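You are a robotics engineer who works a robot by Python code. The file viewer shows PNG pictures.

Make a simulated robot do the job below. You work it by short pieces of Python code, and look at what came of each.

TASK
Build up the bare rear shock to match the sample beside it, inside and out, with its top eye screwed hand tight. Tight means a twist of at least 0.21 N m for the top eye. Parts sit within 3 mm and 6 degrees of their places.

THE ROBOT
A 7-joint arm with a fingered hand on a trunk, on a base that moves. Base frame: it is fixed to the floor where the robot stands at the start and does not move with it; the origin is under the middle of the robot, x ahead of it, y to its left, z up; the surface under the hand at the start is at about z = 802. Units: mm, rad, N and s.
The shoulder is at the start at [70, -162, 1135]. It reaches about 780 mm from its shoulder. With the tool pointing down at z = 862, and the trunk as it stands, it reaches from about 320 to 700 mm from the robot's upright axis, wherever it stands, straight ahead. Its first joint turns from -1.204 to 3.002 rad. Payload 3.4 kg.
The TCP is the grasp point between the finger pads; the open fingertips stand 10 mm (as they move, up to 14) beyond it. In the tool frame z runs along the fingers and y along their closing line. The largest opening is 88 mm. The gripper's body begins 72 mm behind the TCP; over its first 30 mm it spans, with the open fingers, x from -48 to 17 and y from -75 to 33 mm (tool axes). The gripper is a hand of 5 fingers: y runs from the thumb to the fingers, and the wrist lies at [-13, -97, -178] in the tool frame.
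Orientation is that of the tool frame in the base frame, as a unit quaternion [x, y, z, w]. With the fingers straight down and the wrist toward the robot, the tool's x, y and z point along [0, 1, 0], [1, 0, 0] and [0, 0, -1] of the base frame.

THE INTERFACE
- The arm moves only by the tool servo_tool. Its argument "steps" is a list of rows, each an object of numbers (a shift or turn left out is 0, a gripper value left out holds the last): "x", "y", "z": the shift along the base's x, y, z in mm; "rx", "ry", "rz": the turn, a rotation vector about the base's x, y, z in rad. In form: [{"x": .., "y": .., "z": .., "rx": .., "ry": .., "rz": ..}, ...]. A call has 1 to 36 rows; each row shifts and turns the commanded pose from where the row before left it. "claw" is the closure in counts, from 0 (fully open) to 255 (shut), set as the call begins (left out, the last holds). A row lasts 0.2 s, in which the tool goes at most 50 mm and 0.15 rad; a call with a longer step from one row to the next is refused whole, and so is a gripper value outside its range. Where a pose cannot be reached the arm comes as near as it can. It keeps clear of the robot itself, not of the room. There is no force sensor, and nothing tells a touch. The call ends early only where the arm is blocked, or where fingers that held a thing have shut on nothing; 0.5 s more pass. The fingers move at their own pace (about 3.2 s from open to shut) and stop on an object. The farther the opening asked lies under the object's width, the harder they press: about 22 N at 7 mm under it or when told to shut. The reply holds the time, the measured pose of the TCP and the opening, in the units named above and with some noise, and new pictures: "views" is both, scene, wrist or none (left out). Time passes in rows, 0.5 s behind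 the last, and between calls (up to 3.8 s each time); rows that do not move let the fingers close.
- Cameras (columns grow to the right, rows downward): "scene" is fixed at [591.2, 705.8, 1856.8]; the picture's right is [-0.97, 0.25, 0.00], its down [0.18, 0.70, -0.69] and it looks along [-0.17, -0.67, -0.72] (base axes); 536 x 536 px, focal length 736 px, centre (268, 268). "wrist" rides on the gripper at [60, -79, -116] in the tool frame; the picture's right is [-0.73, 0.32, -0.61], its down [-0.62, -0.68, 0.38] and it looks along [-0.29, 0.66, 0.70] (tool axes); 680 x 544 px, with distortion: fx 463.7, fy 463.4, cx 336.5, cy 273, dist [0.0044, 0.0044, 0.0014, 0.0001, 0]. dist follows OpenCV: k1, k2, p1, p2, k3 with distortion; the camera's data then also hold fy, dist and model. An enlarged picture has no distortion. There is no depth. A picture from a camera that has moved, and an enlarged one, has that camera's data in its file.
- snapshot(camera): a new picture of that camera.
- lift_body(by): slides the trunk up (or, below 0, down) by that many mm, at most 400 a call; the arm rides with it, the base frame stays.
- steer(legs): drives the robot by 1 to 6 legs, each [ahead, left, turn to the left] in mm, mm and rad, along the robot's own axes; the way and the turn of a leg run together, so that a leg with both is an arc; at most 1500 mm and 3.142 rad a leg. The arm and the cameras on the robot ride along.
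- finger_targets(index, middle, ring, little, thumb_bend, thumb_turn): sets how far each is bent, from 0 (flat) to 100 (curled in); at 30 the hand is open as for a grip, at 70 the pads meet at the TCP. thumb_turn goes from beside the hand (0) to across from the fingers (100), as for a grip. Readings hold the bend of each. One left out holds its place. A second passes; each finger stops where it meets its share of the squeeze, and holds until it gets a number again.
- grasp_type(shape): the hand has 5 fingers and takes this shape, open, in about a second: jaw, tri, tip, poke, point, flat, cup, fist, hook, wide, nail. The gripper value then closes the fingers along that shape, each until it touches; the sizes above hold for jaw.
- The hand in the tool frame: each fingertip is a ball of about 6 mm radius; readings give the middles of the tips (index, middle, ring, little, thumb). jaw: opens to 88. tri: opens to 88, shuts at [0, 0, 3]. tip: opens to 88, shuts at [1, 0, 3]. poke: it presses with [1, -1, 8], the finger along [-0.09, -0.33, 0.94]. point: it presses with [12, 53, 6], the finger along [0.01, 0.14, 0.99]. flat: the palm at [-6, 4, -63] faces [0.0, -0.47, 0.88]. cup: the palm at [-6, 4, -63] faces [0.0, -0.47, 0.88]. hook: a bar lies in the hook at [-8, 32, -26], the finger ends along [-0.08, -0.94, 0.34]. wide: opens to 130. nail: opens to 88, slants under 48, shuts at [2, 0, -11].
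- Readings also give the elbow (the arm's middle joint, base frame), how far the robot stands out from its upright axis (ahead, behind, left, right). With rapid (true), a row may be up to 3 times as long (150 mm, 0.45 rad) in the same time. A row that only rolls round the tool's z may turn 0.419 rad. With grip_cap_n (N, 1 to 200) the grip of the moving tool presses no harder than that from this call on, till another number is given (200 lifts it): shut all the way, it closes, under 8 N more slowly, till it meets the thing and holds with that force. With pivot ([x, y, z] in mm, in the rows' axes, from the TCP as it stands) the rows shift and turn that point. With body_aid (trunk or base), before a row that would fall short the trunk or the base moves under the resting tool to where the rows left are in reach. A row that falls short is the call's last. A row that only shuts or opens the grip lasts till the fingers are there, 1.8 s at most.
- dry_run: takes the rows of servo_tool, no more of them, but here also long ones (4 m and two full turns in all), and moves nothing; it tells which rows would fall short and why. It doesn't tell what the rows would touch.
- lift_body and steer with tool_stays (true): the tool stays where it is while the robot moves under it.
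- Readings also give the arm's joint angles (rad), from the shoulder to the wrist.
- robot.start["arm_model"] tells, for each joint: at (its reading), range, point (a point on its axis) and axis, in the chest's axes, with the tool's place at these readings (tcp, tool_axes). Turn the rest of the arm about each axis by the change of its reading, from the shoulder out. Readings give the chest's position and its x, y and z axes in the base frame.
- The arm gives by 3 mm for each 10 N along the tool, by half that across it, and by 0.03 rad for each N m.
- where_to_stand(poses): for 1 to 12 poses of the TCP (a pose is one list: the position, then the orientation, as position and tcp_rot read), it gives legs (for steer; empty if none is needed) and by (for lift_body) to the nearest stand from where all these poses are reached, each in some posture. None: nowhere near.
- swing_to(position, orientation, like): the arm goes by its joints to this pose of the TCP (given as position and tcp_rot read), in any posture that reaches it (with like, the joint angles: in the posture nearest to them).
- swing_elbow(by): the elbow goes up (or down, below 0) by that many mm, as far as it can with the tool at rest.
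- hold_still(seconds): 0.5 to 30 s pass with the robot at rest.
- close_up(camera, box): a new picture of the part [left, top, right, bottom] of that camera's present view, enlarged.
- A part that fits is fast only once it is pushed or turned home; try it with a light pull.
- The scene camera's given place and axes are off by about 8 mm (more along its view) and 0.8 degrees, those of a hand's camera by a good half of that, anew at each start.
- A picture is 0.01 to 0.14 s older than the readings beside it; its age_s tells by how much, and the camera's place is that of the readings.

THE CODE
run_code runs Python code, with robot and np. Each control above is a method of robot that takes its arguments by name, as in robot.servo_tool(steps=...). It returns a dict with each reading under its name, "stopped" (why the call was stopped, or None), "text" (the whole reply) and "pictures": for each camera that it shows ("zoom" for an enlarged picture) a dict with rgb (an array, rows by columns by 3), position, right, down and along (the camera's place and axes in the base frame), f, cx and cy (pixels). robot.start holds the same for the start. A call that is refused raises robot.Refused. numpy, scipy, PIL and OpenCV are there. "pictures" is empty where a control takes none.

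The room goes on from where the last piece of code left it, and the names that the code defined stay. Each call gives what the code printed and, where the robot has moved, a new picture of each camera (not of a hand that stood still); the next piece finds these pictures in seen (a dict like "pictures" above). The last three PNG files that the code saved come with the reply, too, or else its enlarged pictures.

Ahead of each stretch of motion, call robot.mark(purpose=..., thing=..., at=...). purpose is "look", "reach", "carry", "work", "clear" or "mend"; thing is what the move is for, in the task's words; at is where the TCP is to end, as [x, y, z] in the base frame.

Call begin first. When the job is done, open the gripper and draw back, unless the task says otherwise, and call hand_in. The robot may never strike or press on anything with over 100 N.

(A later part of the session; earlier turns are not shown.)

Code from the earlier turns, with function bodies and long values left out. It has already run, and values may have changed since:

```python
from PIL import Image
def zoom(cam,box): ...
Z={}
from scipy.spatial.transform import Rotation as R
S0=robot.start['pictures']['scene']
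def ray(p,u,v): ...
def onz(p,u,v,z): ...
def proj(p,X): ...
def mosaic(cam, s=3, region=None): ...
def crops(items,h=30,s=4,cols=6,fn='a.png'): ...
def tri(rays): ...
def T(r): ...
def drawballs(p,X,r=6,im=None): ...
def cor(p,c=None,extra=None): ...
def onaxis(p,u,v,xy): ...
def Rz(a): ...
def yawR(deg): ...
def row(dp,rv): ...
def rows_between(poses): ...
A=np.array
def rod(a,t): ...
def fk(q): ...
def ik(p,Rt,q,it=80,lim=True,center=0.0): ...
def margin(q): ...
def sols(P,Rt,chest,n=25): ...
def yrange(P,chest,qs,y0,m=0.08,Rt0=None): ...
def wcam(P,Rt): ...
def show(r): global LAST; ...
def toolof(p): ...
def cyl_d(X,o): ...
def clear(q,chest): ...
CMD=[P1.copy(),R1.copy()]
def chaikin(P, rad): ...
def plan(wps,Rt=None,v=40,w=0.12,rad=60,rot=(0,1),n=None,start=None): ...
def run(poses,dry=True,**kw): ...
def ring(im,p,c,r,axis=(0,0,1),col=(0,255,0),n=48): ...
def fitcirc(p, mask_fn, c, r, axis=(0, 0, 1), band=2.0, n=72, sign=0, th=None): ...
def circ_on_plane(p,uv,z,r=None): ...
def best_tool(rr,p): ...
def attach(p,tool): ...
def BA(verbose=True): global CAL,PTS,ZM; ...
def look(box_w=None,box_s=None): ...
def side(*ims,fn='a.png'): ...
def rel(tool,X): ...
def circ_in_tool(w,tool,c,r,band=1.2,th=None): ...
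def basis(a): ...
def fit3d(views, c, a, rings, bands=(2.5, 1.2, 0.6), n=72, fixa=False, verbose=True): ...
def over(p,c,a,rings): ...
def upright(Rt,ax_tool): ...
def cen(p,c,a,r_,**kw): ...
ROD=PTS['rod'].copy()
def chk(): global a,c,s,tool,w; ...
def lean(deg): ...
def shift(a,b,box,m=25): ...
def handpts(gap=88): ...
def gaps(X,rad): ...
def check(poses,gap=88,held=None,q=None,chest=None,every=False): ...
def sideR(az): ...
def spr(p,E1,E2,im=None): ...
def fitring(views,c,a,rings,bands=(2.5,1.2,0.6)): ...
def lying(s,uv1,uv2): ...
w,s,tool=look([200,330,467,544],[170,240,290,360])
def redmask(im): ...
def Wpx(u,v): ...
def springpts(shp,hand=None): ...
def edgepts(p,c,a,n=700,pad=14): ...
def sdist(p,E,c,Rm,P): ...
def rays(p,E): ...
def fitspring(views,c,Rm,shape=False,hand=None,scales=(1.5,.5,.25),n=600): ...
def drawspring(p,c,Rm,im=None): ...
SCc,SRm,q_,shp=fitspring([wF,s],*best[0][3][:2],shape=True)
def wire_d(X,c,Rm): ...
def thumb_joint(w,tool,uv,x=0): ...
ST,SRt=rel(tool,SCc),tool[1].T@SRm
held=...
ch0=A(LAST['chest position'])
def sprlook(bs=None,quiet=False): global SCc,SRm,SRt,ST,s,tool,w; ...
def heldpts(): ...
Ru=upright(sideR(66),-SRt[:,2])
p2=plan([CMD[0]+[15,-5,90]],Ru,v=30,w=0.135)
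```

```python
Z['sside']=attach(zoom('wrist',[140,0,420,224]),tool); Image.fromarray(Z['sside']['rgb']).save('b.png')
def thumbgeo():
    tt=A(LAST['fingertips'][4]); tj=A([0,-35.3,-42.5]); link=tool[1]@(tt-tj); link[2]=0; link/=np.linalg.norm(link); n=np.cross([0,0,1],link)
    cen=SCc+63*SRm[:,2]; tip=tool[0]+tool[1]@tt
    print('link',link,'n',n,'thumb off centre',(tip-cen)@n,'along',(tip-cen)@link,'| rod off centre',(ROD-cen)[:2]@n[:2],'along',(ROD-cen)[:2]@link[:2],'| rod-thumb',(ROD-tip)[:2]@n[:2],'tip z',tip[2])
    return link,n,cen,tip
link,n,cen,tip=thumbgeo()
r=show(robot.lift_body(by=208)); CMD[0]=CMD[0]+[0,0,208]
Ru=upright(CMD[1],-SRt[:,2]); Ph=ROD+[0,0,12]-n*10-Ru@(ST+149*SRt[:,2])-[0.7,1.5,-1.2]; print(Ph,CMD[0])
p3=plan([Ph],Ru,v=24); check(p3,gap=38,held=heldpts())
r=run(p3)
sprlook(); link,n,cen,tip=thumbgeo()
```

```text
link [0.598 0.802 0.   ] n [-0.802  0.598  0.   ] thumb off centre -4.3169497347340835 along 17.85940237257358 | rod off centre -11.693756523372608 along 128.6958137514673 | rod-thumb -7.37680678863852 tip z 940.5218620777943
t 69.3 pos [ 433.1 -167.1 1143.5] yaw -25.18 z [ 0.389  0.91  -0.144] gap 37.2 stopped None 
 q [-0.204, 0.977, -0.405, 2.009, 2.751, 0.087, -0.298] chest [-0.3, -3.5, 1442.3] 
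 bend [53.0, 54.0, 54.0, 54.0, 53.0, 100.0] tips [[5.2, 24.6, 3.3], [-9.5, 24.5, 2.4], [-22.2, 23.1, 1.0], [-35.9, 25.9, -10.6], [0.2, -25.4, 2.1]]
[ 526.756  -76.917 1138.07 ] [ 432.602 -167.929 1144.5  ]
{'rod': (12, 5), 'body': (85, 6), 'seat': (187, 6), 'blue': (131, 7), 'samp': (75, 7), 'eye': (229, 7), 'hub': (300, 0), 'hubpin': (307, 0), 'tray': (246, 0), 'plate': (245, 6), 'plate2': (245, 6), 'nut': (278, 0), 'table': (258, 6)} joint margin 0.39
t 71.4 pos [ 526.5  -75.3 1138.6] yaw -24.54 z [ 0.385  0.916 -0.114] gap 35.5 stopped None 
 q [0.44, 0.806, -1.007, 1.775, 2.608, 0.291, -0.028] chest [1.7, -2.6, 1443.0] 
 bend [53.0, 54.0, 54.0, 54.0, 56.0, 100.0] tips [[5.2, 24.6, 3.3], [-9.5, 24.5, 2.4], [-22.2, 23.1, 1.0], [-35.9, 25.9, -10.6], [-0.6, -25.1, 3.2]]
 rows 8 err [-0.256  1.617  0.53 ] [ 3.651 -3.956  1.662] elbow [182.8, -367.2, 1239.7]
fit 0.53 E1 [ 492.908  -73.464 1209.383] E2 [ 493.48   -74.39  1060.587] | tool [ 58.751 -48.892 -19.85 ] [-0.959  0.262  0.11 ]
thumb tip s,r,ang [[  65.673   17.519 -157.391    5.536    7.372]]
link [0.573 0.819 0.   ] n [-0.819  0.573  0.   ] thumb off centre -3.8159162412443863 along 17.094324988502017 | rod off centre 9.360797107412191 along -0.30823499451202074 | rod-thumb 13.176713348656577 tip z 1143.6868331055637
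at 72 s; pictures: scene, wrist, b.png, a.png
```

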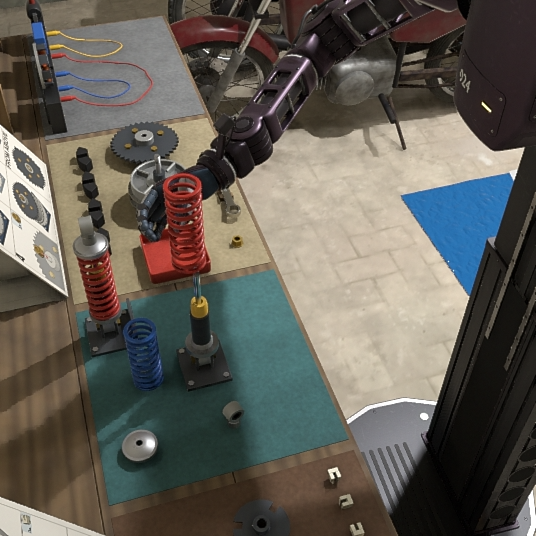

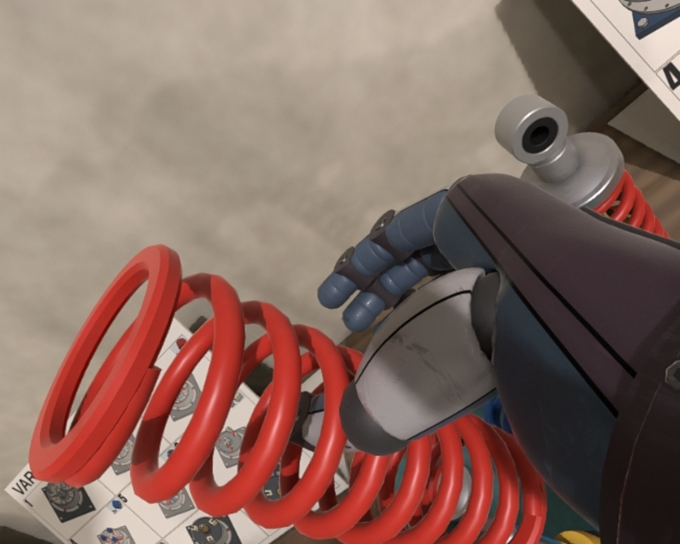

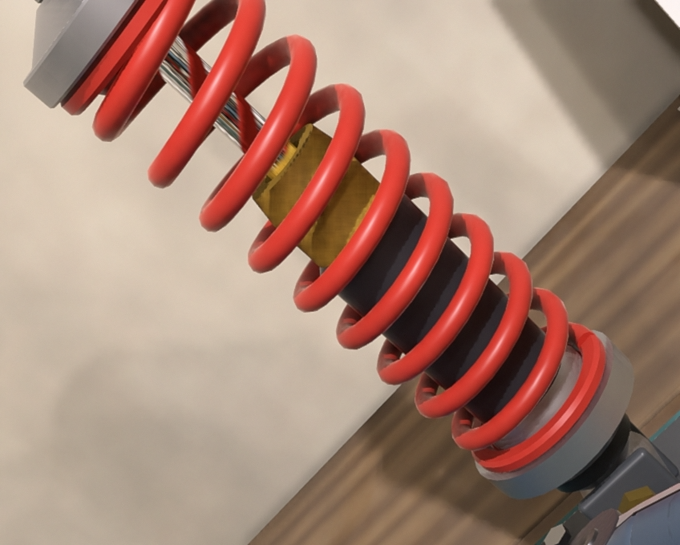

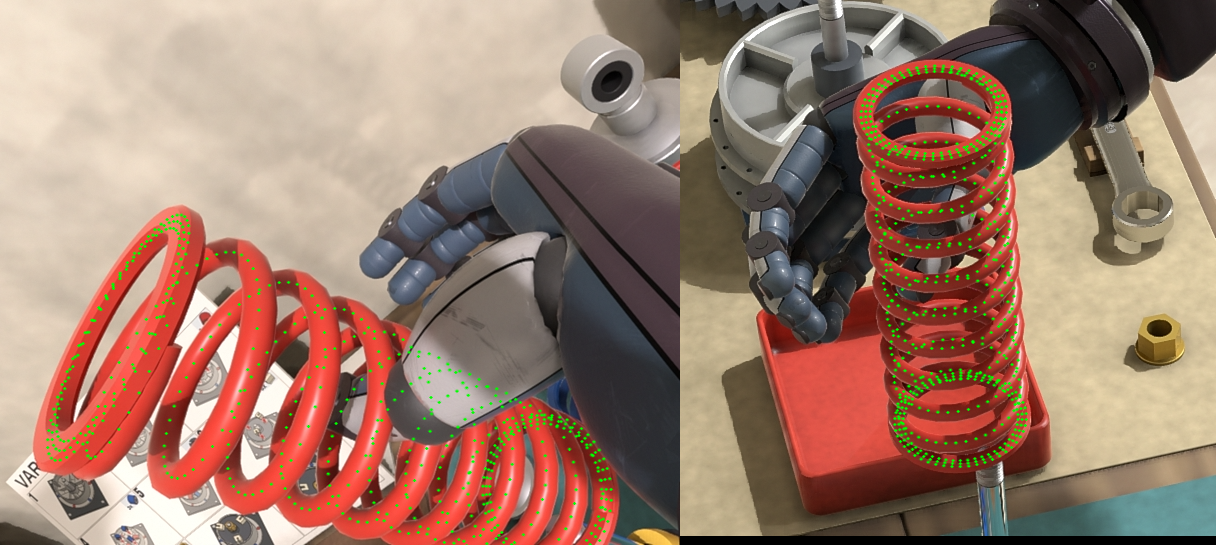

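```python
def spring_pose(E2t,up):
    # tool pose (in command terms) that puts the spring's bottom at E2t with its axis along up
    a=-SRm[:,2]; up=A(up,float)/np.linalg.norm(up); k=np.cross(a,up); nn=np.linalg.norm(k); dR=R.from_rotvec(k/nn*np.arcsin(nn)).as_matrix()
    E2n=SCc+148.8*SRm[:,2]; P=A(E2t)+dR@(tool[0]-E2n)
    return P+(CMD[0]-tool[0]),dR@CMD[1]
up=A([0,0,1.])-n*np.tan(np.radians(6.3))
P_,R_=spring_pose(A([*ROD[:2],981])-1.2*n,up); print(P_)
r=run(plan([P_],R_,v=17,rot=(0,.8)))
sprlook(); link,n,cen,tip=thumbgeo(); print('E2-rod',SCc+148.8*SRm[:,2]-ROD)
```

```text
[ 526.687  -77.222 1054.76 ]
t 73.4 pos [ 527.9  -75.9 1053.8] yaw -23.93 z [ 0.371  0.924 -0.091] gap 36.4 stopped None 
 q [0.267, 0.593, -0.785, 1.449, 2.318, 0.005, 0.14] chest [1.7, -3.6, 1443.5] 
 bend [53.0, 54.0, 54.0, 54.0, 54.0, 100.0] tips [[5.2, 24.6, 3.3], [-9.5, 24.5, 2.4], [-22.2, 23.1, 1.0], [-35.9, 25.9, -10.6], [-0.6, -25.1, 3.2]]
 rows 7 err [ 1.213  1.322 -0.96 ] [ 0.101 -0.502  5.944] elbow [160.3, -318.1, 1190.7]
fit 0.50 E1 [ 499.952  -79.079 1127.941] E2 [488.061 -71.14  979.83 ] | tool [ 58.457 -49.738 -19.769] [-0.955  0.276  0.108]
thumb tip s,r,ang [[  65.679   17.565 -161.286    5.65     7.196]]
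link [0.552 0.834 0.   ] n [-0.834  0.552  0.   ] thumb off centre -3.7989447314259603 along 17.087156968199157 | rod off centre 11.866753889524373 along 0.5130819122415817 | rod-thumb 15.665698620950332 tip z 1062.1811055842904
E2-rod [  2.756  -2.399 -68.045]
at 73 s; pictures: scene, wrist, a.png
```

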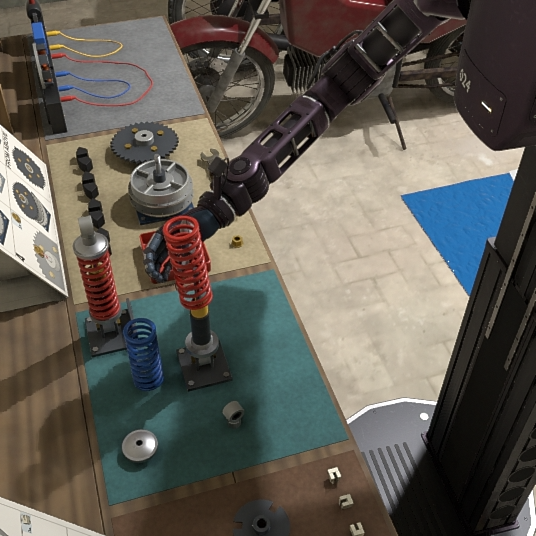

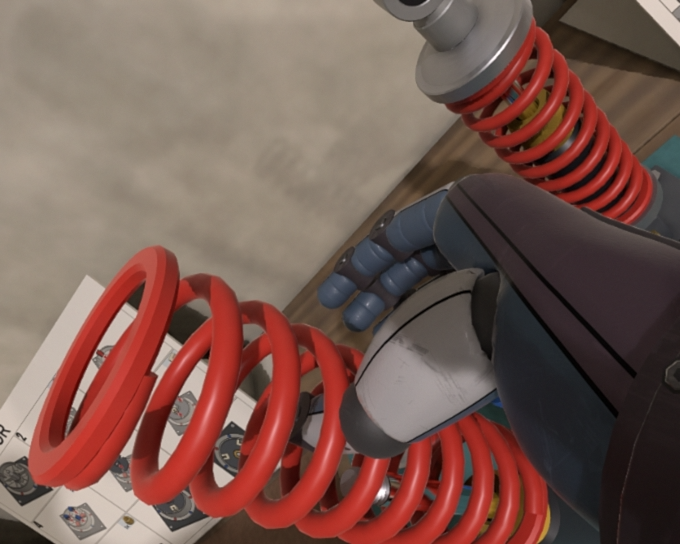

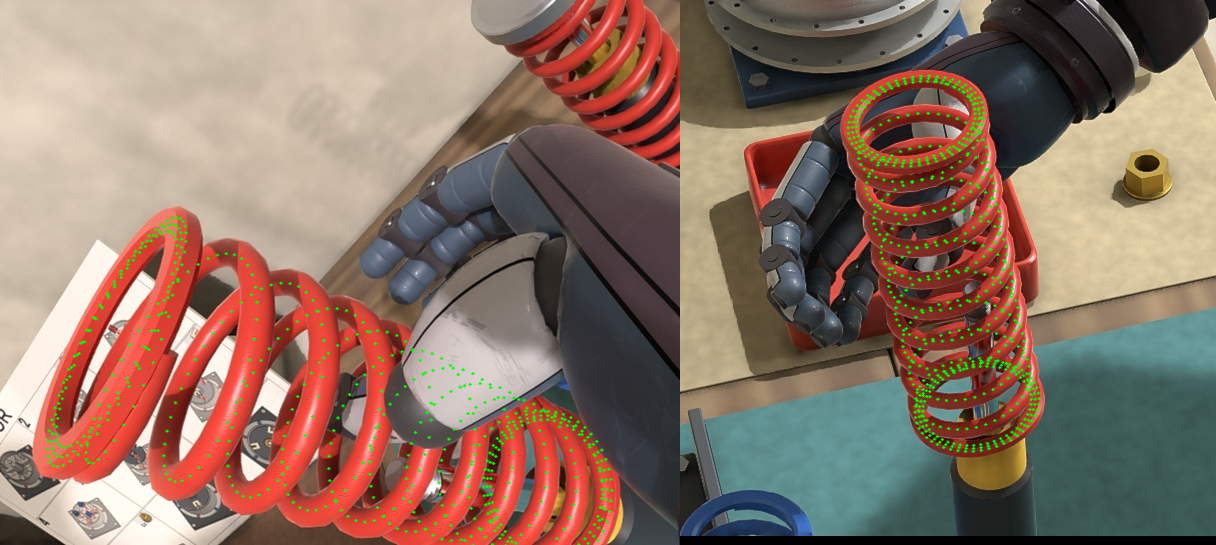

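```python
up=A([0,0,1.])-n*np.tan(np.radians(6.3))
P_,R_=spring_pose(A([*ROD[:2],955])-1.0*n,up); print(P_)
mid=P_.copy(); mid[2]=CMD[0][2]-6
r=run([(mid,R_)]+plan([P_],R_,v=8,start=(mid,R_)))
sprlook(); link,n,cen,tip=thumbgeo(); print('E2-rod',SCc+148.8*SRm[:,2]-ROD)
Image.fromarray(zoom('wrist',[230,340,485,544])['rgb']).save('b.png')
```

```text
[ 525.625  -75.907 1029.423]
t 74.7 pos [ 526.2  -74.4 1027.4] yaw -24.29 z [ 0.377  0.922 -0.087] gap 36.3 stopped None 
 q [0.206, 0.492, -0.661, 1.346, 2.265, -0.098, 0.08] chest [2.0, -3.8, 1443.5] 
 bend [53.0, 54.0, 54.0, 54.0, 54.0, 100.0] tips [[5.2, 24.6, 3.3], [-9.5, 24.5, 2.4], [-22.2, 23.1, 1.0], [-35.9, 25.9, -10.6], [0.9, -24.2, 1.8]]
 rows 5 err [ 0.575  1.507 -2.023] [ 1.728 -1.861 -1.912] elbow [151.5, -289.7, 1175.9]
fit 0.43 E1 [ 499.314  -79.733 1102.866] E2 [485.938 -69.121 955.048] | tool [ 59.524 -48.944 -21.12 ] [-0.955  0.274  0.117]
thumb tip s,r,ang [[  65.412   17.192 -158.688    5.571    7.706]]
link [0.586 0.81  0.   ] n [-0.81   0.586  0.   ] thumb off centre -3.6915174972184586 along 16.736168702087145 | rod off centre 10.571291636208139 along 0.37566745880903046 | rod-thumb 14.262809133426599 tip z 1037.5139227780705
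E2-rod [  0.633  -0.38  -92.826]
at 75 s; pictures: scene, wrist, a.png, b.png
```

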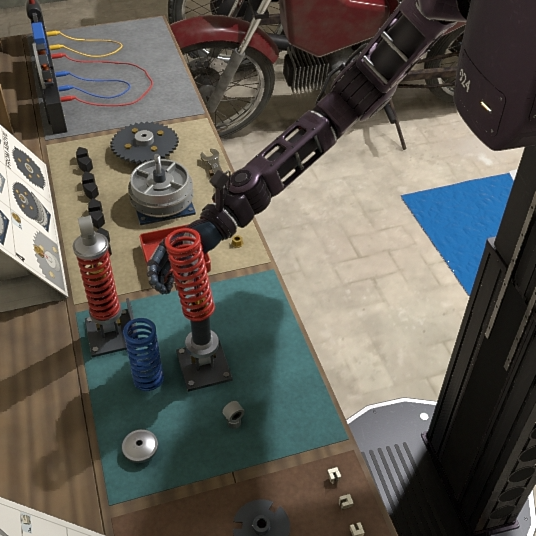

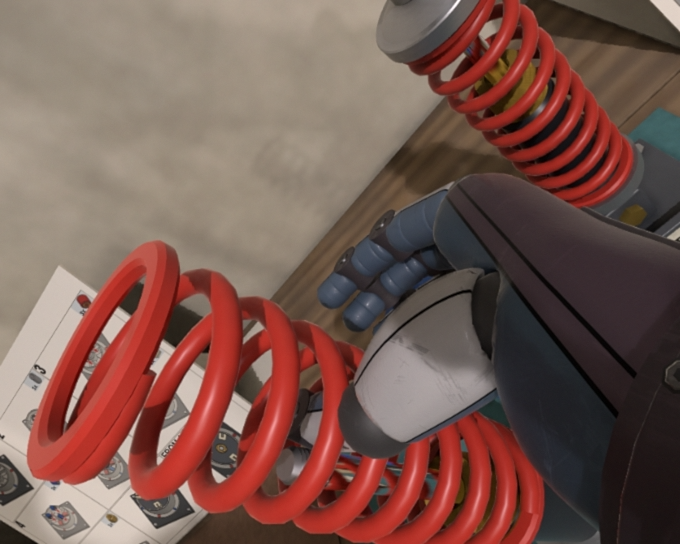

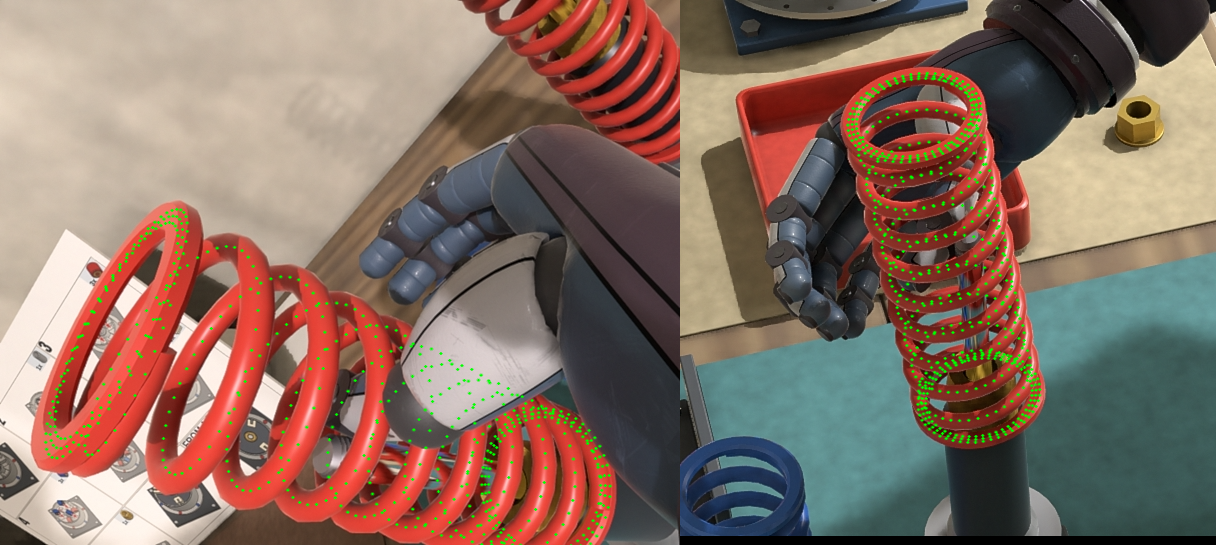

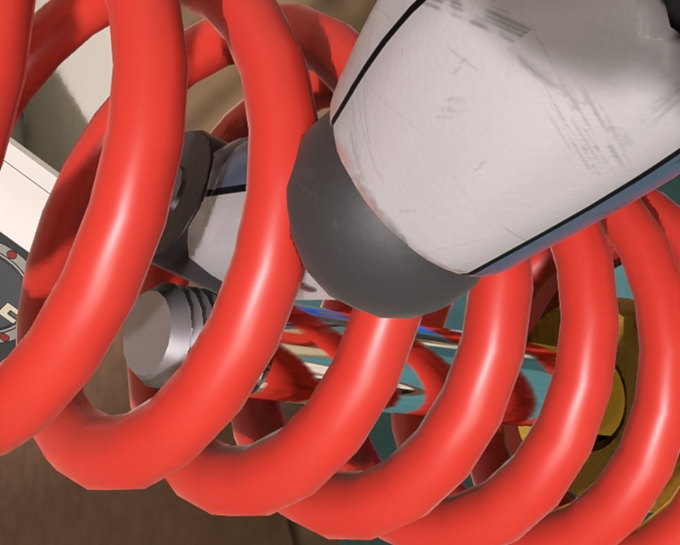

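```python
r=run(plan([CMD[0]+[0,0,-21]],v=8))
sprlook(); link,n,cen,tip=thumbgeo(); print('E2-rod',SCc+148.8*SRm[:,2]-ROD)
back=-(tool[1]@A([0,0.22,0.975])); print(back)
if abs((SCc+148.8*SRm[:,2])[2]-934)<3.5:
    robot.mark(purpose='mend',thing='red spring',at=(CMD[0]+back*35).tolist())
    r=run(plan([CMD[0]+back*16],v=4))
    sprlook(); link,n,cen,tip=thumbgeo(); print('E2-rod',SCc+148.8*SRm[:,2]-ROD)
Image.fromarray(zoom('wrist',[180,290,485,534])['rgb']).save('b.png')
```

```text
t 76.0 pos [ 527.7  -73.5 1007. ] yaw -24.15 z [ 0.376  0.923 -0.084] gap 36.3 stopped None 
 q [0.185, 0.398, -0.55, 1.229, 2.241, -0.204, -0.009] chest [1.4, -2.7, 1444.4] 
 bend [53.0, 54.0, 54.0, 54.0, 54.0, 100.0] tips [[5.2, 24.6, 3.3], [-9.5, 24.5, 2.4], [-22.2, 23.1, 1.0], [-35.9, 25.9, -10.6], [0.1, -24.9, 2.6]]
 rows 4 err [ 2.075  2.407 -1.423] [ 4.045 -2.244 -0.388] elbow [149.0, -268.2, 1157.8]
fit 0.44 E1 [ 500.351  -77.825 1082.067] E2 [486.767 -68.226 934.199] | tool [ 58.69  -50.228 -20.593] [-0.955  0.275  0.109]
thumb tip s,r,ang [[  65.469   18.057 -153.164    4.921    7.473]]
link [0.566 0.825 0.   ] n [-0.825  0.566  0.   ] thumb off centre -4.41486939482188 along 17.433472450575874 | rod off centre 10.504807222658734 along -1.1177251538123076 | rod-thumb 14.919676617480611 tip z 1016.5078689644524
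E2-rod [   1.463    0.515 -113.675]
[-0.553 -0.816  0.166]
t 77.8 pos [ 520.6  -82.2 1009.5] yaw -24.56 z [ 0.383  0.92  -0.085] gap 37.6 stopped None 
 q [0.143, 0.417, -0.518, 1.271, 2.241, -0.208, -0.012] chest [2.6, 0.1, 1443.8] 
 bend [53.0, 54.0, 54.0, 54.0, 52.0, 100.0] tips [[5.2, 24.6, 3.3], [-9.5, 24.5, 2.4], [-22.2, 23.1, 1.0], [-35.9, 25.9, -10.6], [1.3, -24.6, 2.1]]
 rows 6 err [ 3.827  6.758 -1.581] [ 3.415 -3.242 -7.497] elbow [134.9, -273.8, 1161.5]
fit 0.42 E1 [ 489.175  -86.739 1085.885] E2 [484.107 -70.635 938.046] | tool [ 58.851 -53.356 -22.762] [-0.937  0.304  0.17 ]
thumb tip s,r,ang [[  66.912   16.733 -144.458    6.544    7.21 ]]
link [0.585 0.811 0.   ] n [-0.811  0.585  0.   ] thumb off centre -6.014451568956585 along 15.730620884953353 | rod off centre 7.9413810311464275 along 8.056024309041135 | rod-thumb 13.955832600103014 tip z 1019.8778264259183
E2-rod [  -1.197   -1.894 -109.829]
at 78 s; pictures: scene, wrist, a.png, b.png
```

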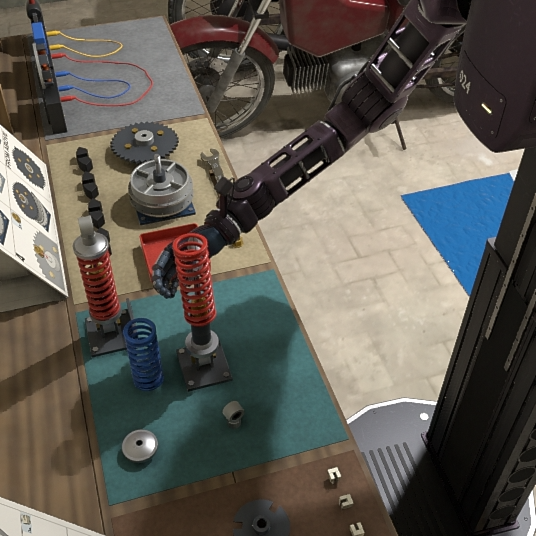

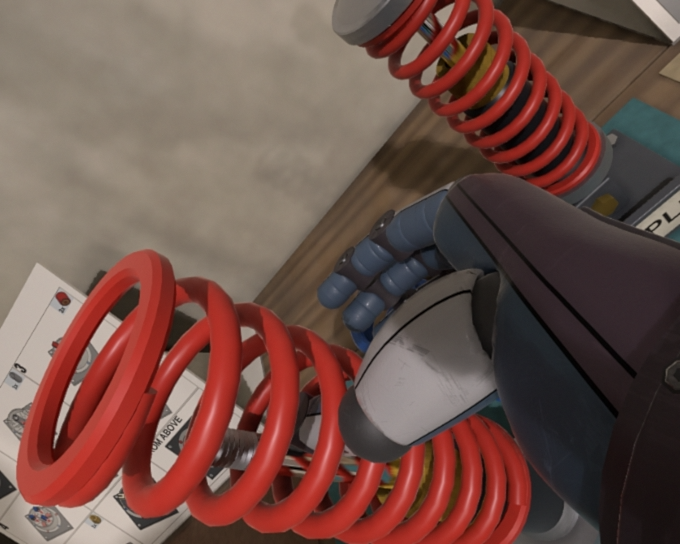

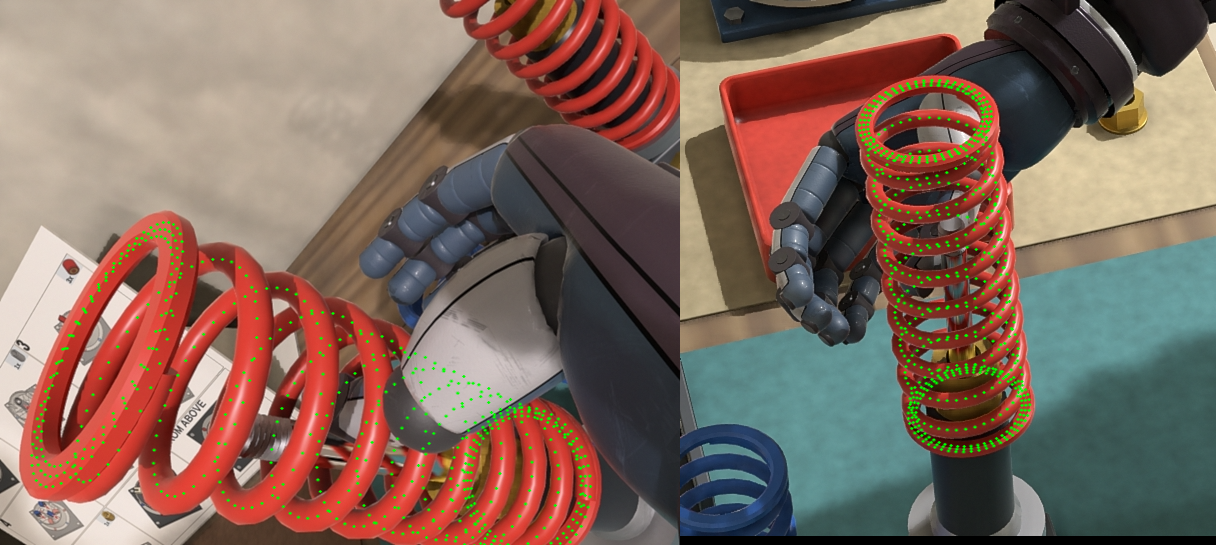

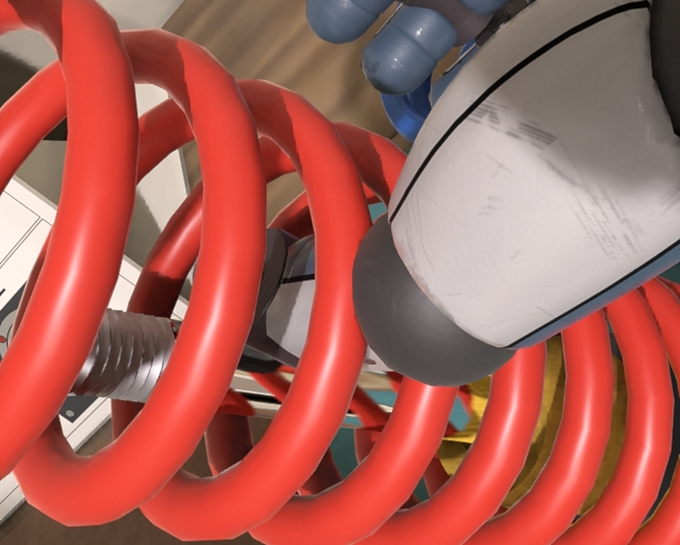

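```python
def give(r): return -(A(r['position'])-CMD[0]-[1.0,1.6,-1.2])@back
for i in range(2):
    r=run([(CMD[0]+back*2.5,CMD[1]),(CMD[0]+back*5,CMD[1])]); print('give',give(r))
    sprlook(); link,n,cen,tip=thumbgeo(); print('E2-rod',SCc+148.8*SRm[:,2]-ROD)
    if give(r)>11 or r['stopped']: break
Image.fromarray(zoom('wrist',[180,290,485,534])['rgb']).save('b.png')
```

```text
t 78.5 pos [ 517.   -82.6 1010.2] yaw -24.70 z [ 0.386  0.919 -0.082] gap 36.1 stopped None 
 q [0.133, 0.429, -0.518, 1.292, 2.241, -0.201, -0.003] chest [3.5, 0.3, 1443.7] 
 bend [53.0, 54.0, 54.0, 54.0, 54.0, 100.0] tips [[5.2, 24.6, 3.3], [-9.5, 24.5, 2.4], [-22.2, 23.1, 1.0], [-35.9, 25.9, -10.6], [-0.6, -24.1, 3.1]]
 rows 2 err [ 2.993 10.437 -1.712] [  5.108  -6.534 -11.157] elbow [132.3, -275.0, 1164.1]
give 8.395758058412328
fit 0.48 E1 [ 484.302  -87.645 1086.279] E2 [484.657 -72.258 938.277] | tool [ 57.437 -55.081 -22.91 ] [-0.925  0.335  0.177]
thumb tip s,r,ang [[  68.699   16.882 -147.987    8.055    5.597]]
link [0.581 0.814 0.   ] n [-0.814  0.581  0.   ] thumb off centre -5.820028196064315 along 16.1773999758444 | rod off centre 6.507434147378041 along 10.577208357676405 | rod-thumb 12.327462343442356 tip z 1018.9376659667358
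E2-rod [  -0.648   -3.518 -109.598]
t 79.4 pos [ 514.4  -90.4 1012.1] yaw -24.72 z [ 0.386  0.919 -0.082] gap 37.8 stopped None 
 q [0.122, 0.442, -0.511, 1.302, 2.243, -0.206, 0.002] chest [1.6, -0.9, 1444.7] 
 bend [53.0, 54.0, 54.0, 54.0, 54.0, 100.0] tips [[5.2, 24.6, 3.3], [-9.5, 24.5, 2.4], [-22.2, 23.1, 1.0], [-35.9, 25.9, -10.6], [-1.5, -26.1, 3.0]]
 rows 2 err [ 3.159  6.715 -0.643] [  5.892  -2.691 -11.175] elbow [130.2, -280.6, 1162.7]
give 5.274362106932154
fit 0.20 E1 [ 481.667  -93.815 1087.911] E2 [483.185 -79.316 939.827] | tool [ 57.527 -55.42  -21.801] [-0.921  0.347  0.174]
thumb tip s,r,ang [[  68.897   14.565 -153.655    9.729    6.998]]
link [0.542 0.84  0.   ] n [-0.84   0.542  0.   ] thumb off centre -4.06585502477722 along 14.385391193054776 | rod off centre 7.756597569057686 along 17.531664381134842 | rod-thumb 11.822452593834907 tip z 1020.3708392148901
E2-rod [  -2.119  -10.576 -108.048]
at 80 s; pictures: scene, wrist, a.png, b.png
```

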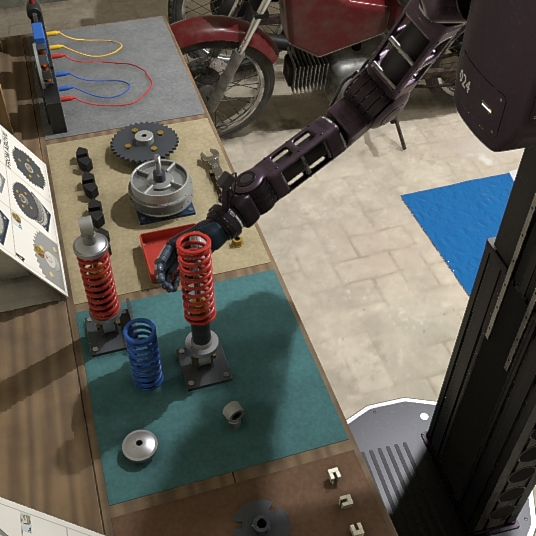

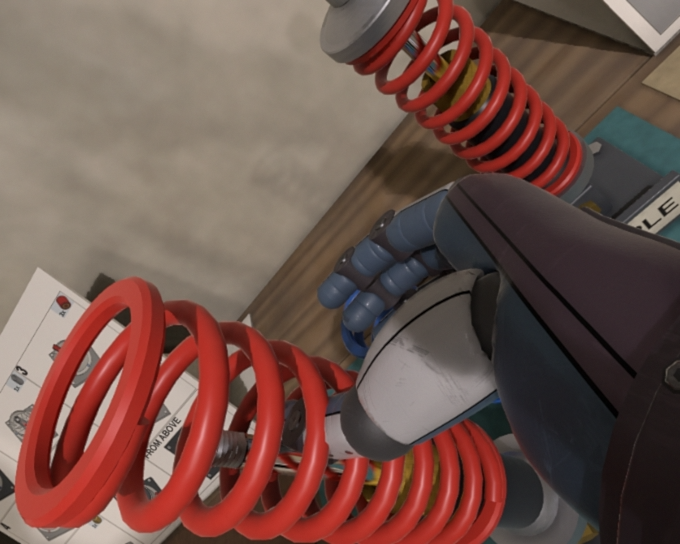

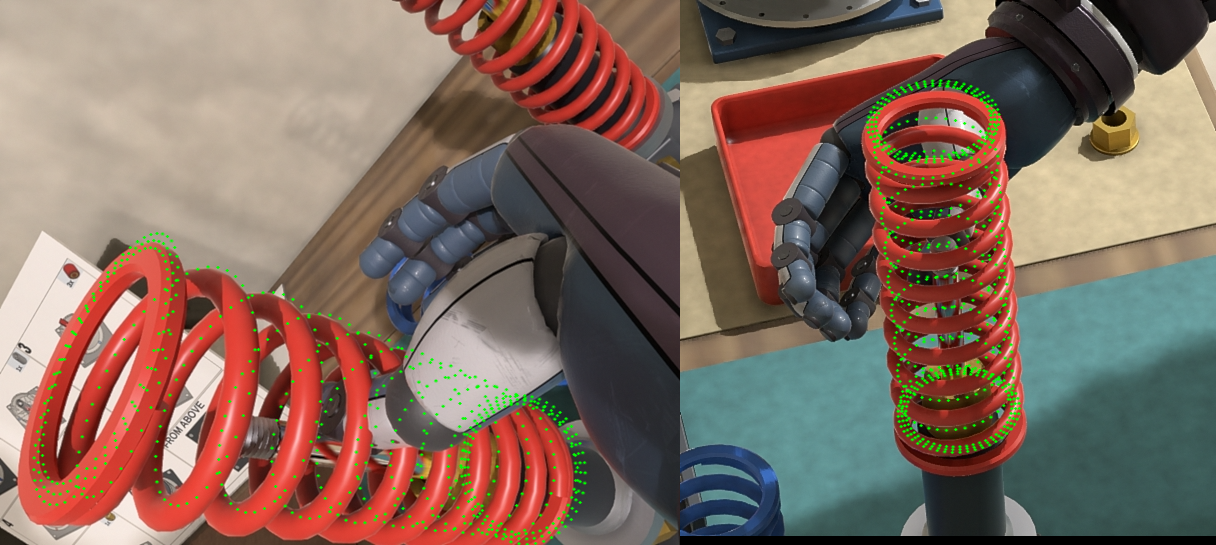

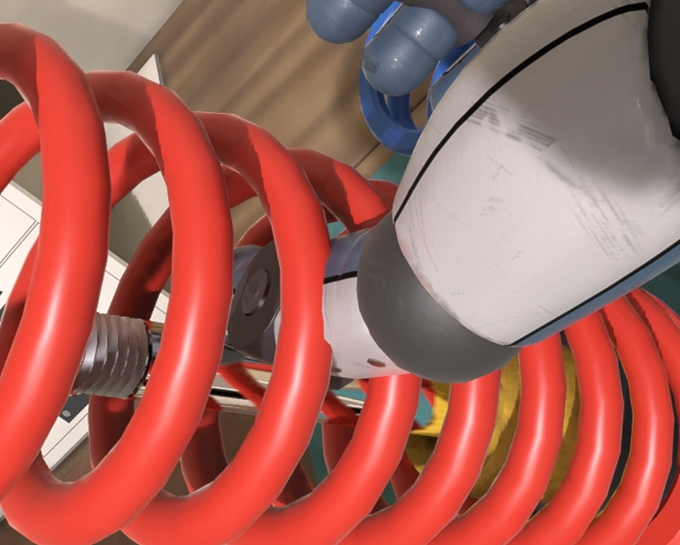

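```python
def sprlook(bs=None,extra=()):
    global w,s,tool,SCc,SRm,ST,SRt
    u,v=proj(cor(S0),SCc+75*SRm[:,2])[0]
    w,s,tool=look([0,64,600,544],bs or [int(u-70),int(v-62),int(u+70),int(v+78)])
    inits=[(tool[0]+tool[1]@ST,tool[1]@SRt),(SCc,SRm)]+list(extra)
    inits+=[(inits[0][0]+d,inits[0][1]) for d in(-back*7,-back*14-[0,0,3])]+[(SCc+[0,0,3],SRm),(SCc-[0,0,3],SRm)]
    SCc,SRm,q_,_=max([fitspring([w,s],c_,R_,scales=(3,1.2,.5,.25),n=450) for c_,R_ in inits],key=lambda o:o[2])
    ST,SRt=rel(tool,SCc),tool[1].T@SRm
    print('fit %.2f'%q_,'E1-rod',SCc-[*ROD[:2],0],'E2-rod',SCc+148.8*SRm[:,2]-[*ROD[:2],0],'| tool',ST,SRt[:,2])
    tt=A(LAST['fingertips'][4]); print('thumb tip s,r,ang',wire_d(tool[0]+tool[1]@tt,SCc,SRm))
    side(drawspring(w,SCc,SRm),drawspring(s,SCc,SRm))
sprlook(); link,n,cen,tip=thumbgeo()
r=run(plan([CMD[0]+back*17],v=4)); print('give',give(r))
sprlook(); link,n,cen,tip=thumbgeo()
Image.fromarray(zoom('wrist',[180,290,485,534])['rgb']).save('b.png')
```

```text
fit 0.45 E1-rod [  -2.343  -18.805 1086.59 ] E2-rod [ -1.127  -2.948 938.642] | tool [ 56.311 -56.261 -15.434] [-0.922  0.342  0.182]
thumb tip s,r,ang [[  66.965   10.362 -129.805   11.034   12.11 ]]
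link [0.542 0.84  0.   ] n [-0.84   0.542  0.   ] thumb off centre -6.798901194512937 along 8.002920936527527 | rod off centre 5.0235513993219705 along 11.149194124607593 | rod-thumb 11.822452593834907 tip z 1020.3708392148901
t 81.4 pos [ 502.9 -101.7 1015.6] yaw -24.43 z [ 0.379  0.921 -0.089] gap 36.3 stopped None 
 q [0.093, 0.487, -0.504, 1.346, 2.246, -0.211, 0.019] chest [0.9, 1.0, 1444.3] 
 bend [53.0, 54.0, 54.0, 54.0, 55.0, 100.0] tips [[5.2, 24.6, 3.3], [-9.5, 24.5, 2.4], [-22.2, 23.1, 1.0], [-35.9, 25.9, -10.6], [-1.5, -26.1, 3.0]]
 rows 7 err [1.064 9.282 0.033] [-0.588 -1.479 -3.435] elbow [124.2, -297.3, 1168.0]
give 6.096822852410548
fit 0.46 E1-rod [  -5.481  -20.365 1088.479] E2-rod [ -1.982  -2.444 940.804] | tool [ 57.424 -52.917  -4.067] [-0.914  0.348  0.206]
thumb tip s,r,ang [[ 64.677   7.613 -44.722  12.029  12.768]]
link [0.536 0.844 0.   ] n [-0.844  0.536  0.   ] thumb off centre -5.038294729236961 along -5.38055700336724 | rod off centre 3.478260088852646 along 12.929555510551907 | rod-thumb 8.516554818089608 tip z 1023.4183024017397
at 81 s; pictures: scene, wrist, a.png, b.png
```

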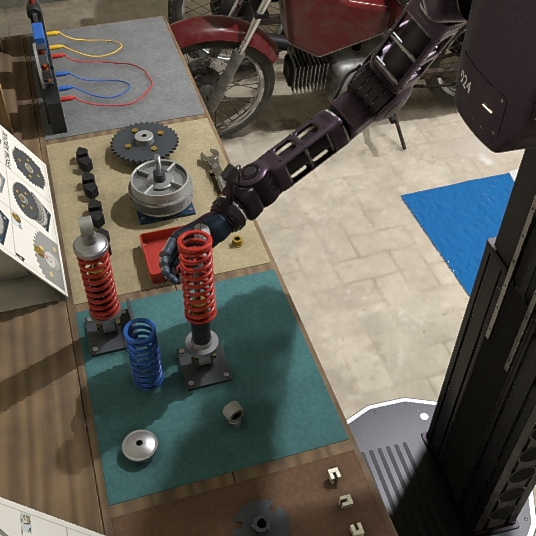

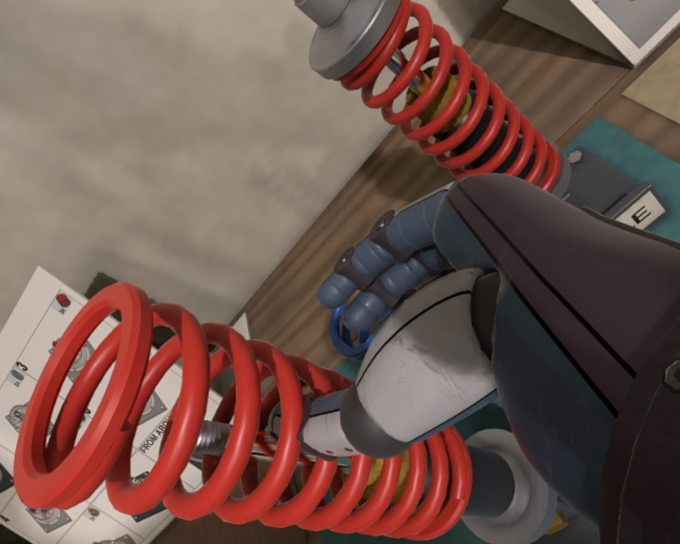

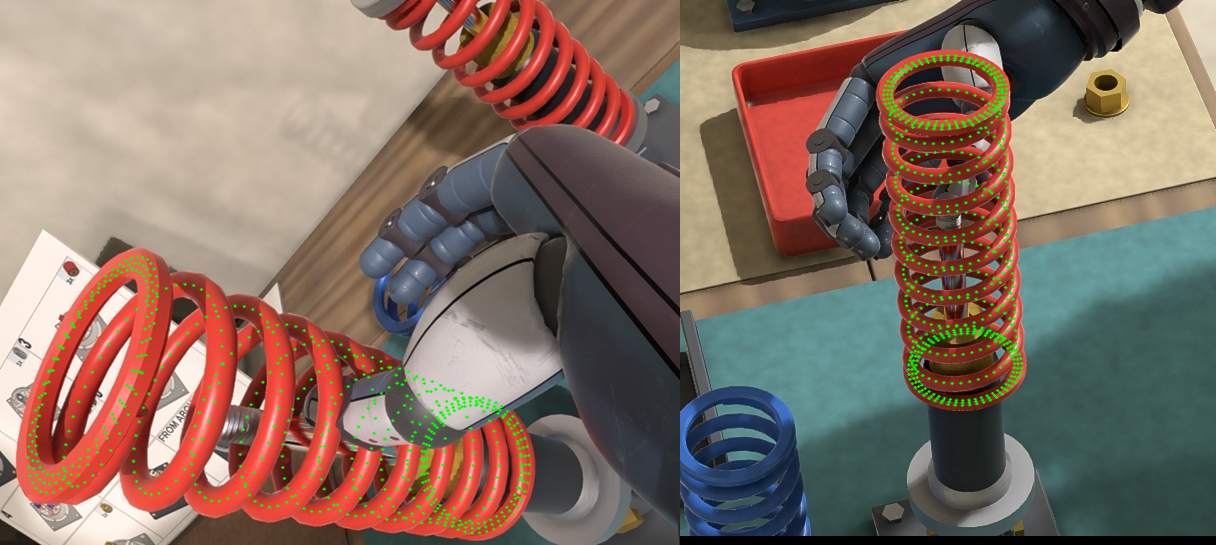

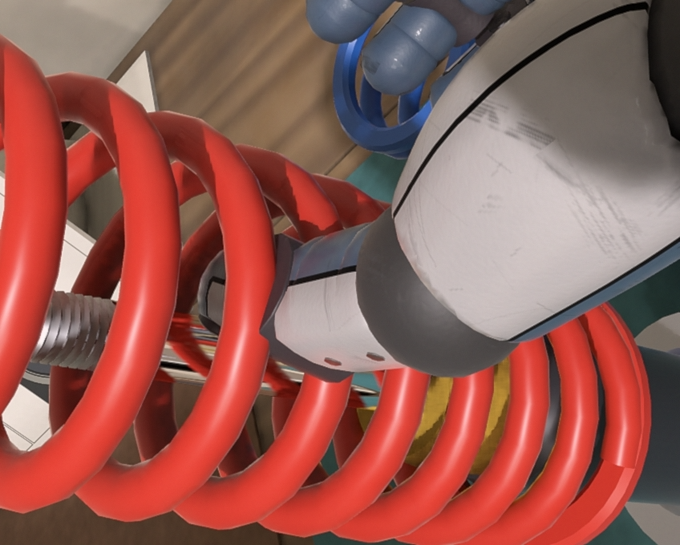

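```python
r=run([(CMD[0]+back*k,CMD[1]) for k in(2,4.5,7)]); print('give',give(r))
sprlook(); link,n,cen,tip=thumbgeo()
Image.fromarray(zoom('wrist',[150,290,455,534])['rgb']).save('b.png')
```

```text
t 82.4 pos [ 500.4 -108.4 1017.7] yaw -24.40 z [ 0.378  0.922 -0.09 ] gap 37.2 stopped None 
 q [0.077, 0.503, -0.494, 1.361, 2.248, -0.22, 0.023] chest [0.9, 1.0, 1444.3] 
 bend [53.0, 54.0, 54.0, 54.0, 54.0, 100.0] tips [[5.2, 24.6, 3.3], [-9.5, 24.5, 2.4], [-22.2, 23.1, 1.0], [-35.9, 25.9, -10.6], [1.1, -26.4, 2.8]]
 rows 3 err [2.436 8.292 0.97 ] [-1.159 -0.119 -2.48 ] elbow [115.6, -301.9, 1169.9]
give 5.892839545694504
fit 0.50 E1-rod [  -4.803  -20.501 1089.034] E2-rod [ -2.438  -1.671 941.449] | tool [ 57.604 -51.504   3.349] [-0.917  0.34   0.211]
thumb tip s,r,ang [[ 60.205  14.093 -25.958  11.165   6.616]]
link [0.548 0.836 0.   ] n [-0.836  0.548  0.   ] thumb off centre -6.442182799935923 along -12.805285490294269 | rod off centre 3.686084626999393 along 12.563194620866868 | rod-thumb 10.128267426935317 tip z 1027.523401409814
at 82 s; pictures: scene, wrist, a.png, b.png
```

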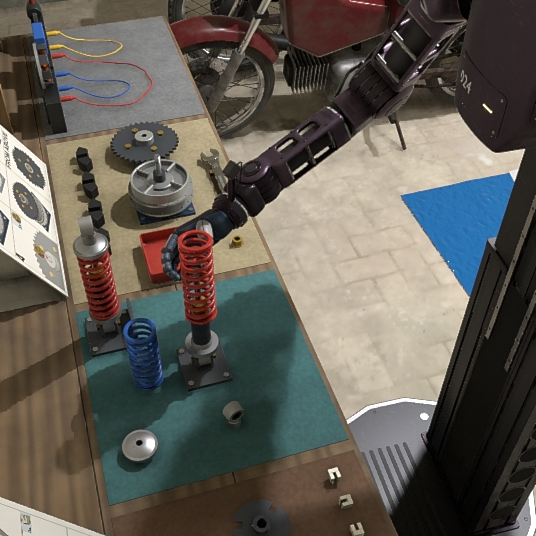

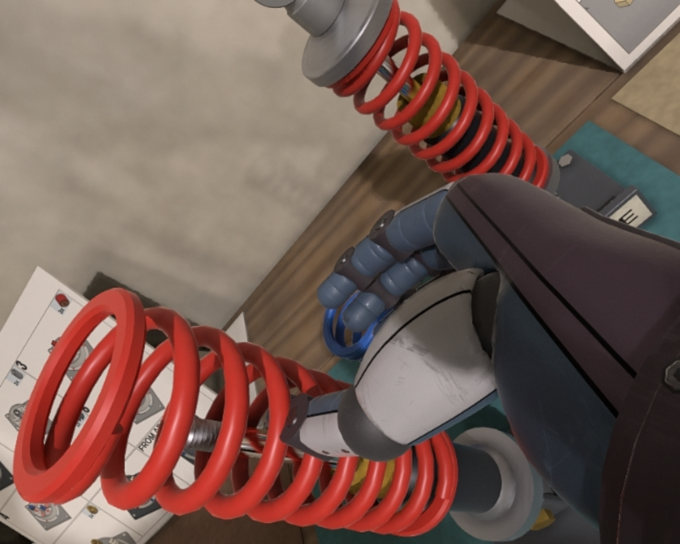

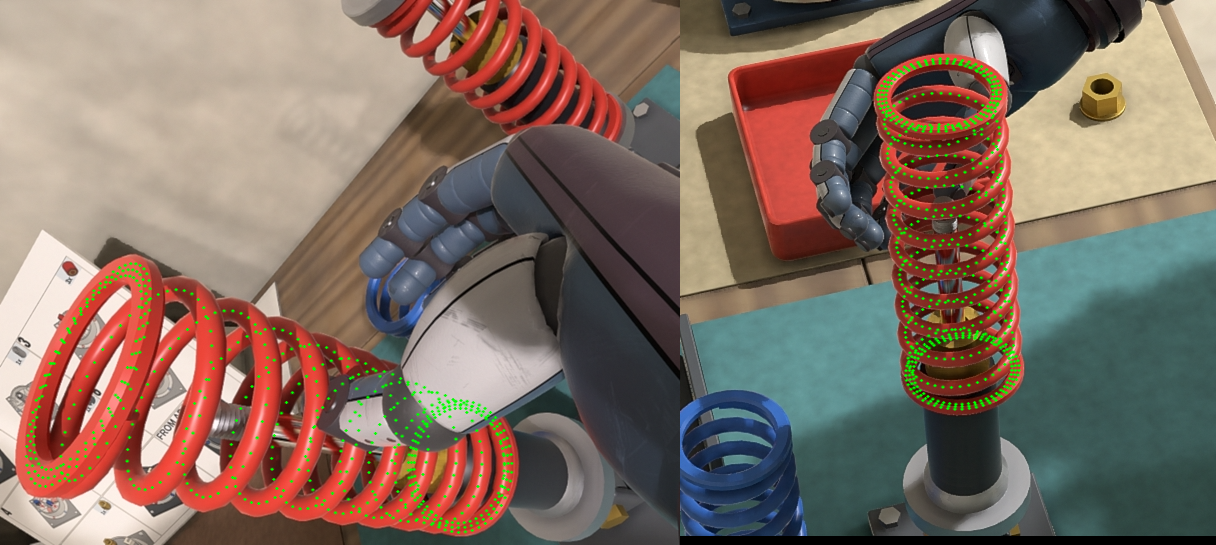

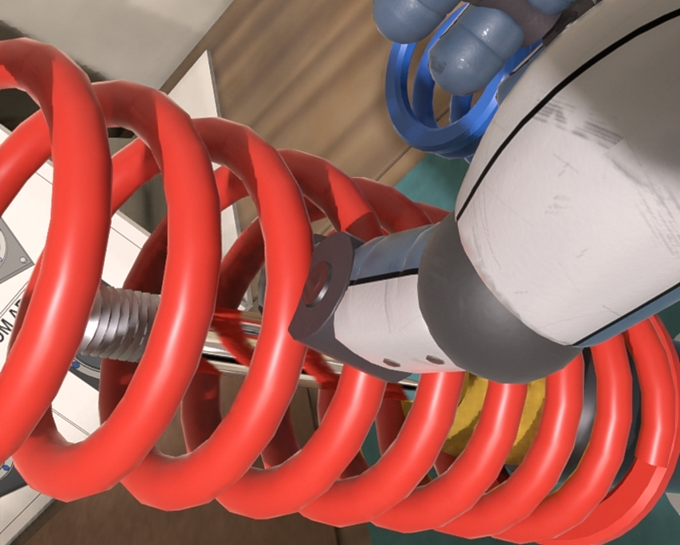

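```python
r=run([(CMD[0]+back*k,CMD[1]) for k in(1.2,2.5)]); print('give',give(r))
sprlook(); link,n,cen,tip=thumbgeo()
E2n=SCc+148.8*SRm[:,2]
if E2n[2]>930:
    robot.mark(purpose='carry',thing='red spring',at=[500,-100,948])
    a=-SRm[:,2]; k=np.cross(a,[0,0,1]); dR=R.from_rotvec(k*0.45).as_matrix()
    out=(tip-cen)*[1,1,0]; out/=np.linalg.norm(out)
    P_=A([*ROD[:2],cen[2]-2])+out*1.5+dR@(tool[0]-cen)-[1.0,1.6,-1.2]; R_=dR@CMD[1]
    ps=plan([P_,P_-[0,0,38]],R_,v=8,rad=5,rot=(0,.35)); check(ps,gap=38)
    r=run(ps)
    sprlook(extra=[(A([*ROD[:2],SCc[2]-40]),R.from_rotvec(k).as_matrix()@SRm)]); link,n,cen,tip=thumbgeo(); print('tip from rod',np.linalg.norm((tip-ROD)[:2]))
Image.fromarray(zoom('wrist',[150,290,455,534])['rgb']).save('b.png')
```

```text
t 83.1 pos [ 499.5 -109.9 1016.8] yaw -24.40 z [ 0.378  0.922 -0.09 ] gap 35.8 stopped None 
 q [0.073, 0.508, -0.494, 1.365, 2.248, -0.22, 0.024] chest [0.5, 0.8, 1444.3] 
 bend [53.0, 54.0, 54.0, 54.0, 54.0, 100.0] tips [[5.2, 24.6, 3.3], [-9.5, 24.5, 2.4], [-22.2, 23.1, 1.0], [-35.9, 25.9, -10.6], [1.4, -24.7, 2.9]]
 rows 2 err [ 2.919  8.831 -0.346] [-1.159 -0.119 -2.48 ] elbow [114.4, -300.2, 1171.0]
give 6.818489020362953
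fit 0.45 E1-rod [  -4.771  -20.541 1089.14 ] E2-rod [ -2.25   -1.596 941.572] | tool [ 57.344 -50.953   4.534] [-0.916  0.34   0.212]
thumb tip s,r,ang [[ 59.836  15.532 -30.407  10.221   5.471]]
link [0.577 0.817 0.   ] n [-0.817  0.577  0.   ] thumb off centre -8.344374493157648 along -13.427316236036123 | rod off centre 4.203051409491007 along 12.361351153464957 | rod-thumb 12.547425902648655 tip z 1027.8097500754925
{'rod': (8, 8), 'body': (8, 8), 'seat': (65, 8), 'blue': (47, 8), 'samp': (73, 1), 'eye': (176, 8), 'hub': (241, 8), 'hubpin': (270, 0), 'tray': (125, 8), 'plate': (116, 8), 'plate2': (123, 8), 'nut': (177, 8), 'table': (123, 8)} joint margin 0.66
t 85.2 pos [502.  -96.9 979.6] yaw -25.54 z [ 0.377  0.916 -0.141] gap 36.7 stopped None 
 q [0.103, 0.394, -0.459, 1.204, 2.248, -0.267, -0.124] chest [1.6, -0.5, 1443.7] 
 bend [53.0, 54.0, 54.0, 54.0, 53.0, 100.0] tips [[5.2, 24.6, 3.3], [-9.5, 24.5, 2.4], [-22.2, 23.1, 1.0], [-35.9, 25.9, -10.6], [0.2, -25.1, 2.1]]
 rows 9 err [-0.406  3.233 -0.513] [ 3.418 -1.079 -2.132] elbow [126.5, -272.0, 1158.3]
fit 0.47 E1-rod [   6.593   -4.546 1047.636] E2-rod [ -2.691  -1.325 899.161] | tool [ 57.759 -43.439   8.327] [-0.944  0.301  0.136]
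thumb tip s,r,ang [[ 58.994  14.414 -18.893   9.784   7.149]]
link [0.57  0.822 0.   ] n [-0.822  0.57   0.   ] thumb off centre -3.1983293963309616 along -14.038820253789853 | rod off centre 4.001527495807617 along 1.0962239174823294 | rod-thumb 7.199856892138579 tip z 988.8346858212954
tip from rod 16.76029538324535
at 85 s; pictures: scene, wrist, a.png, b.png
```

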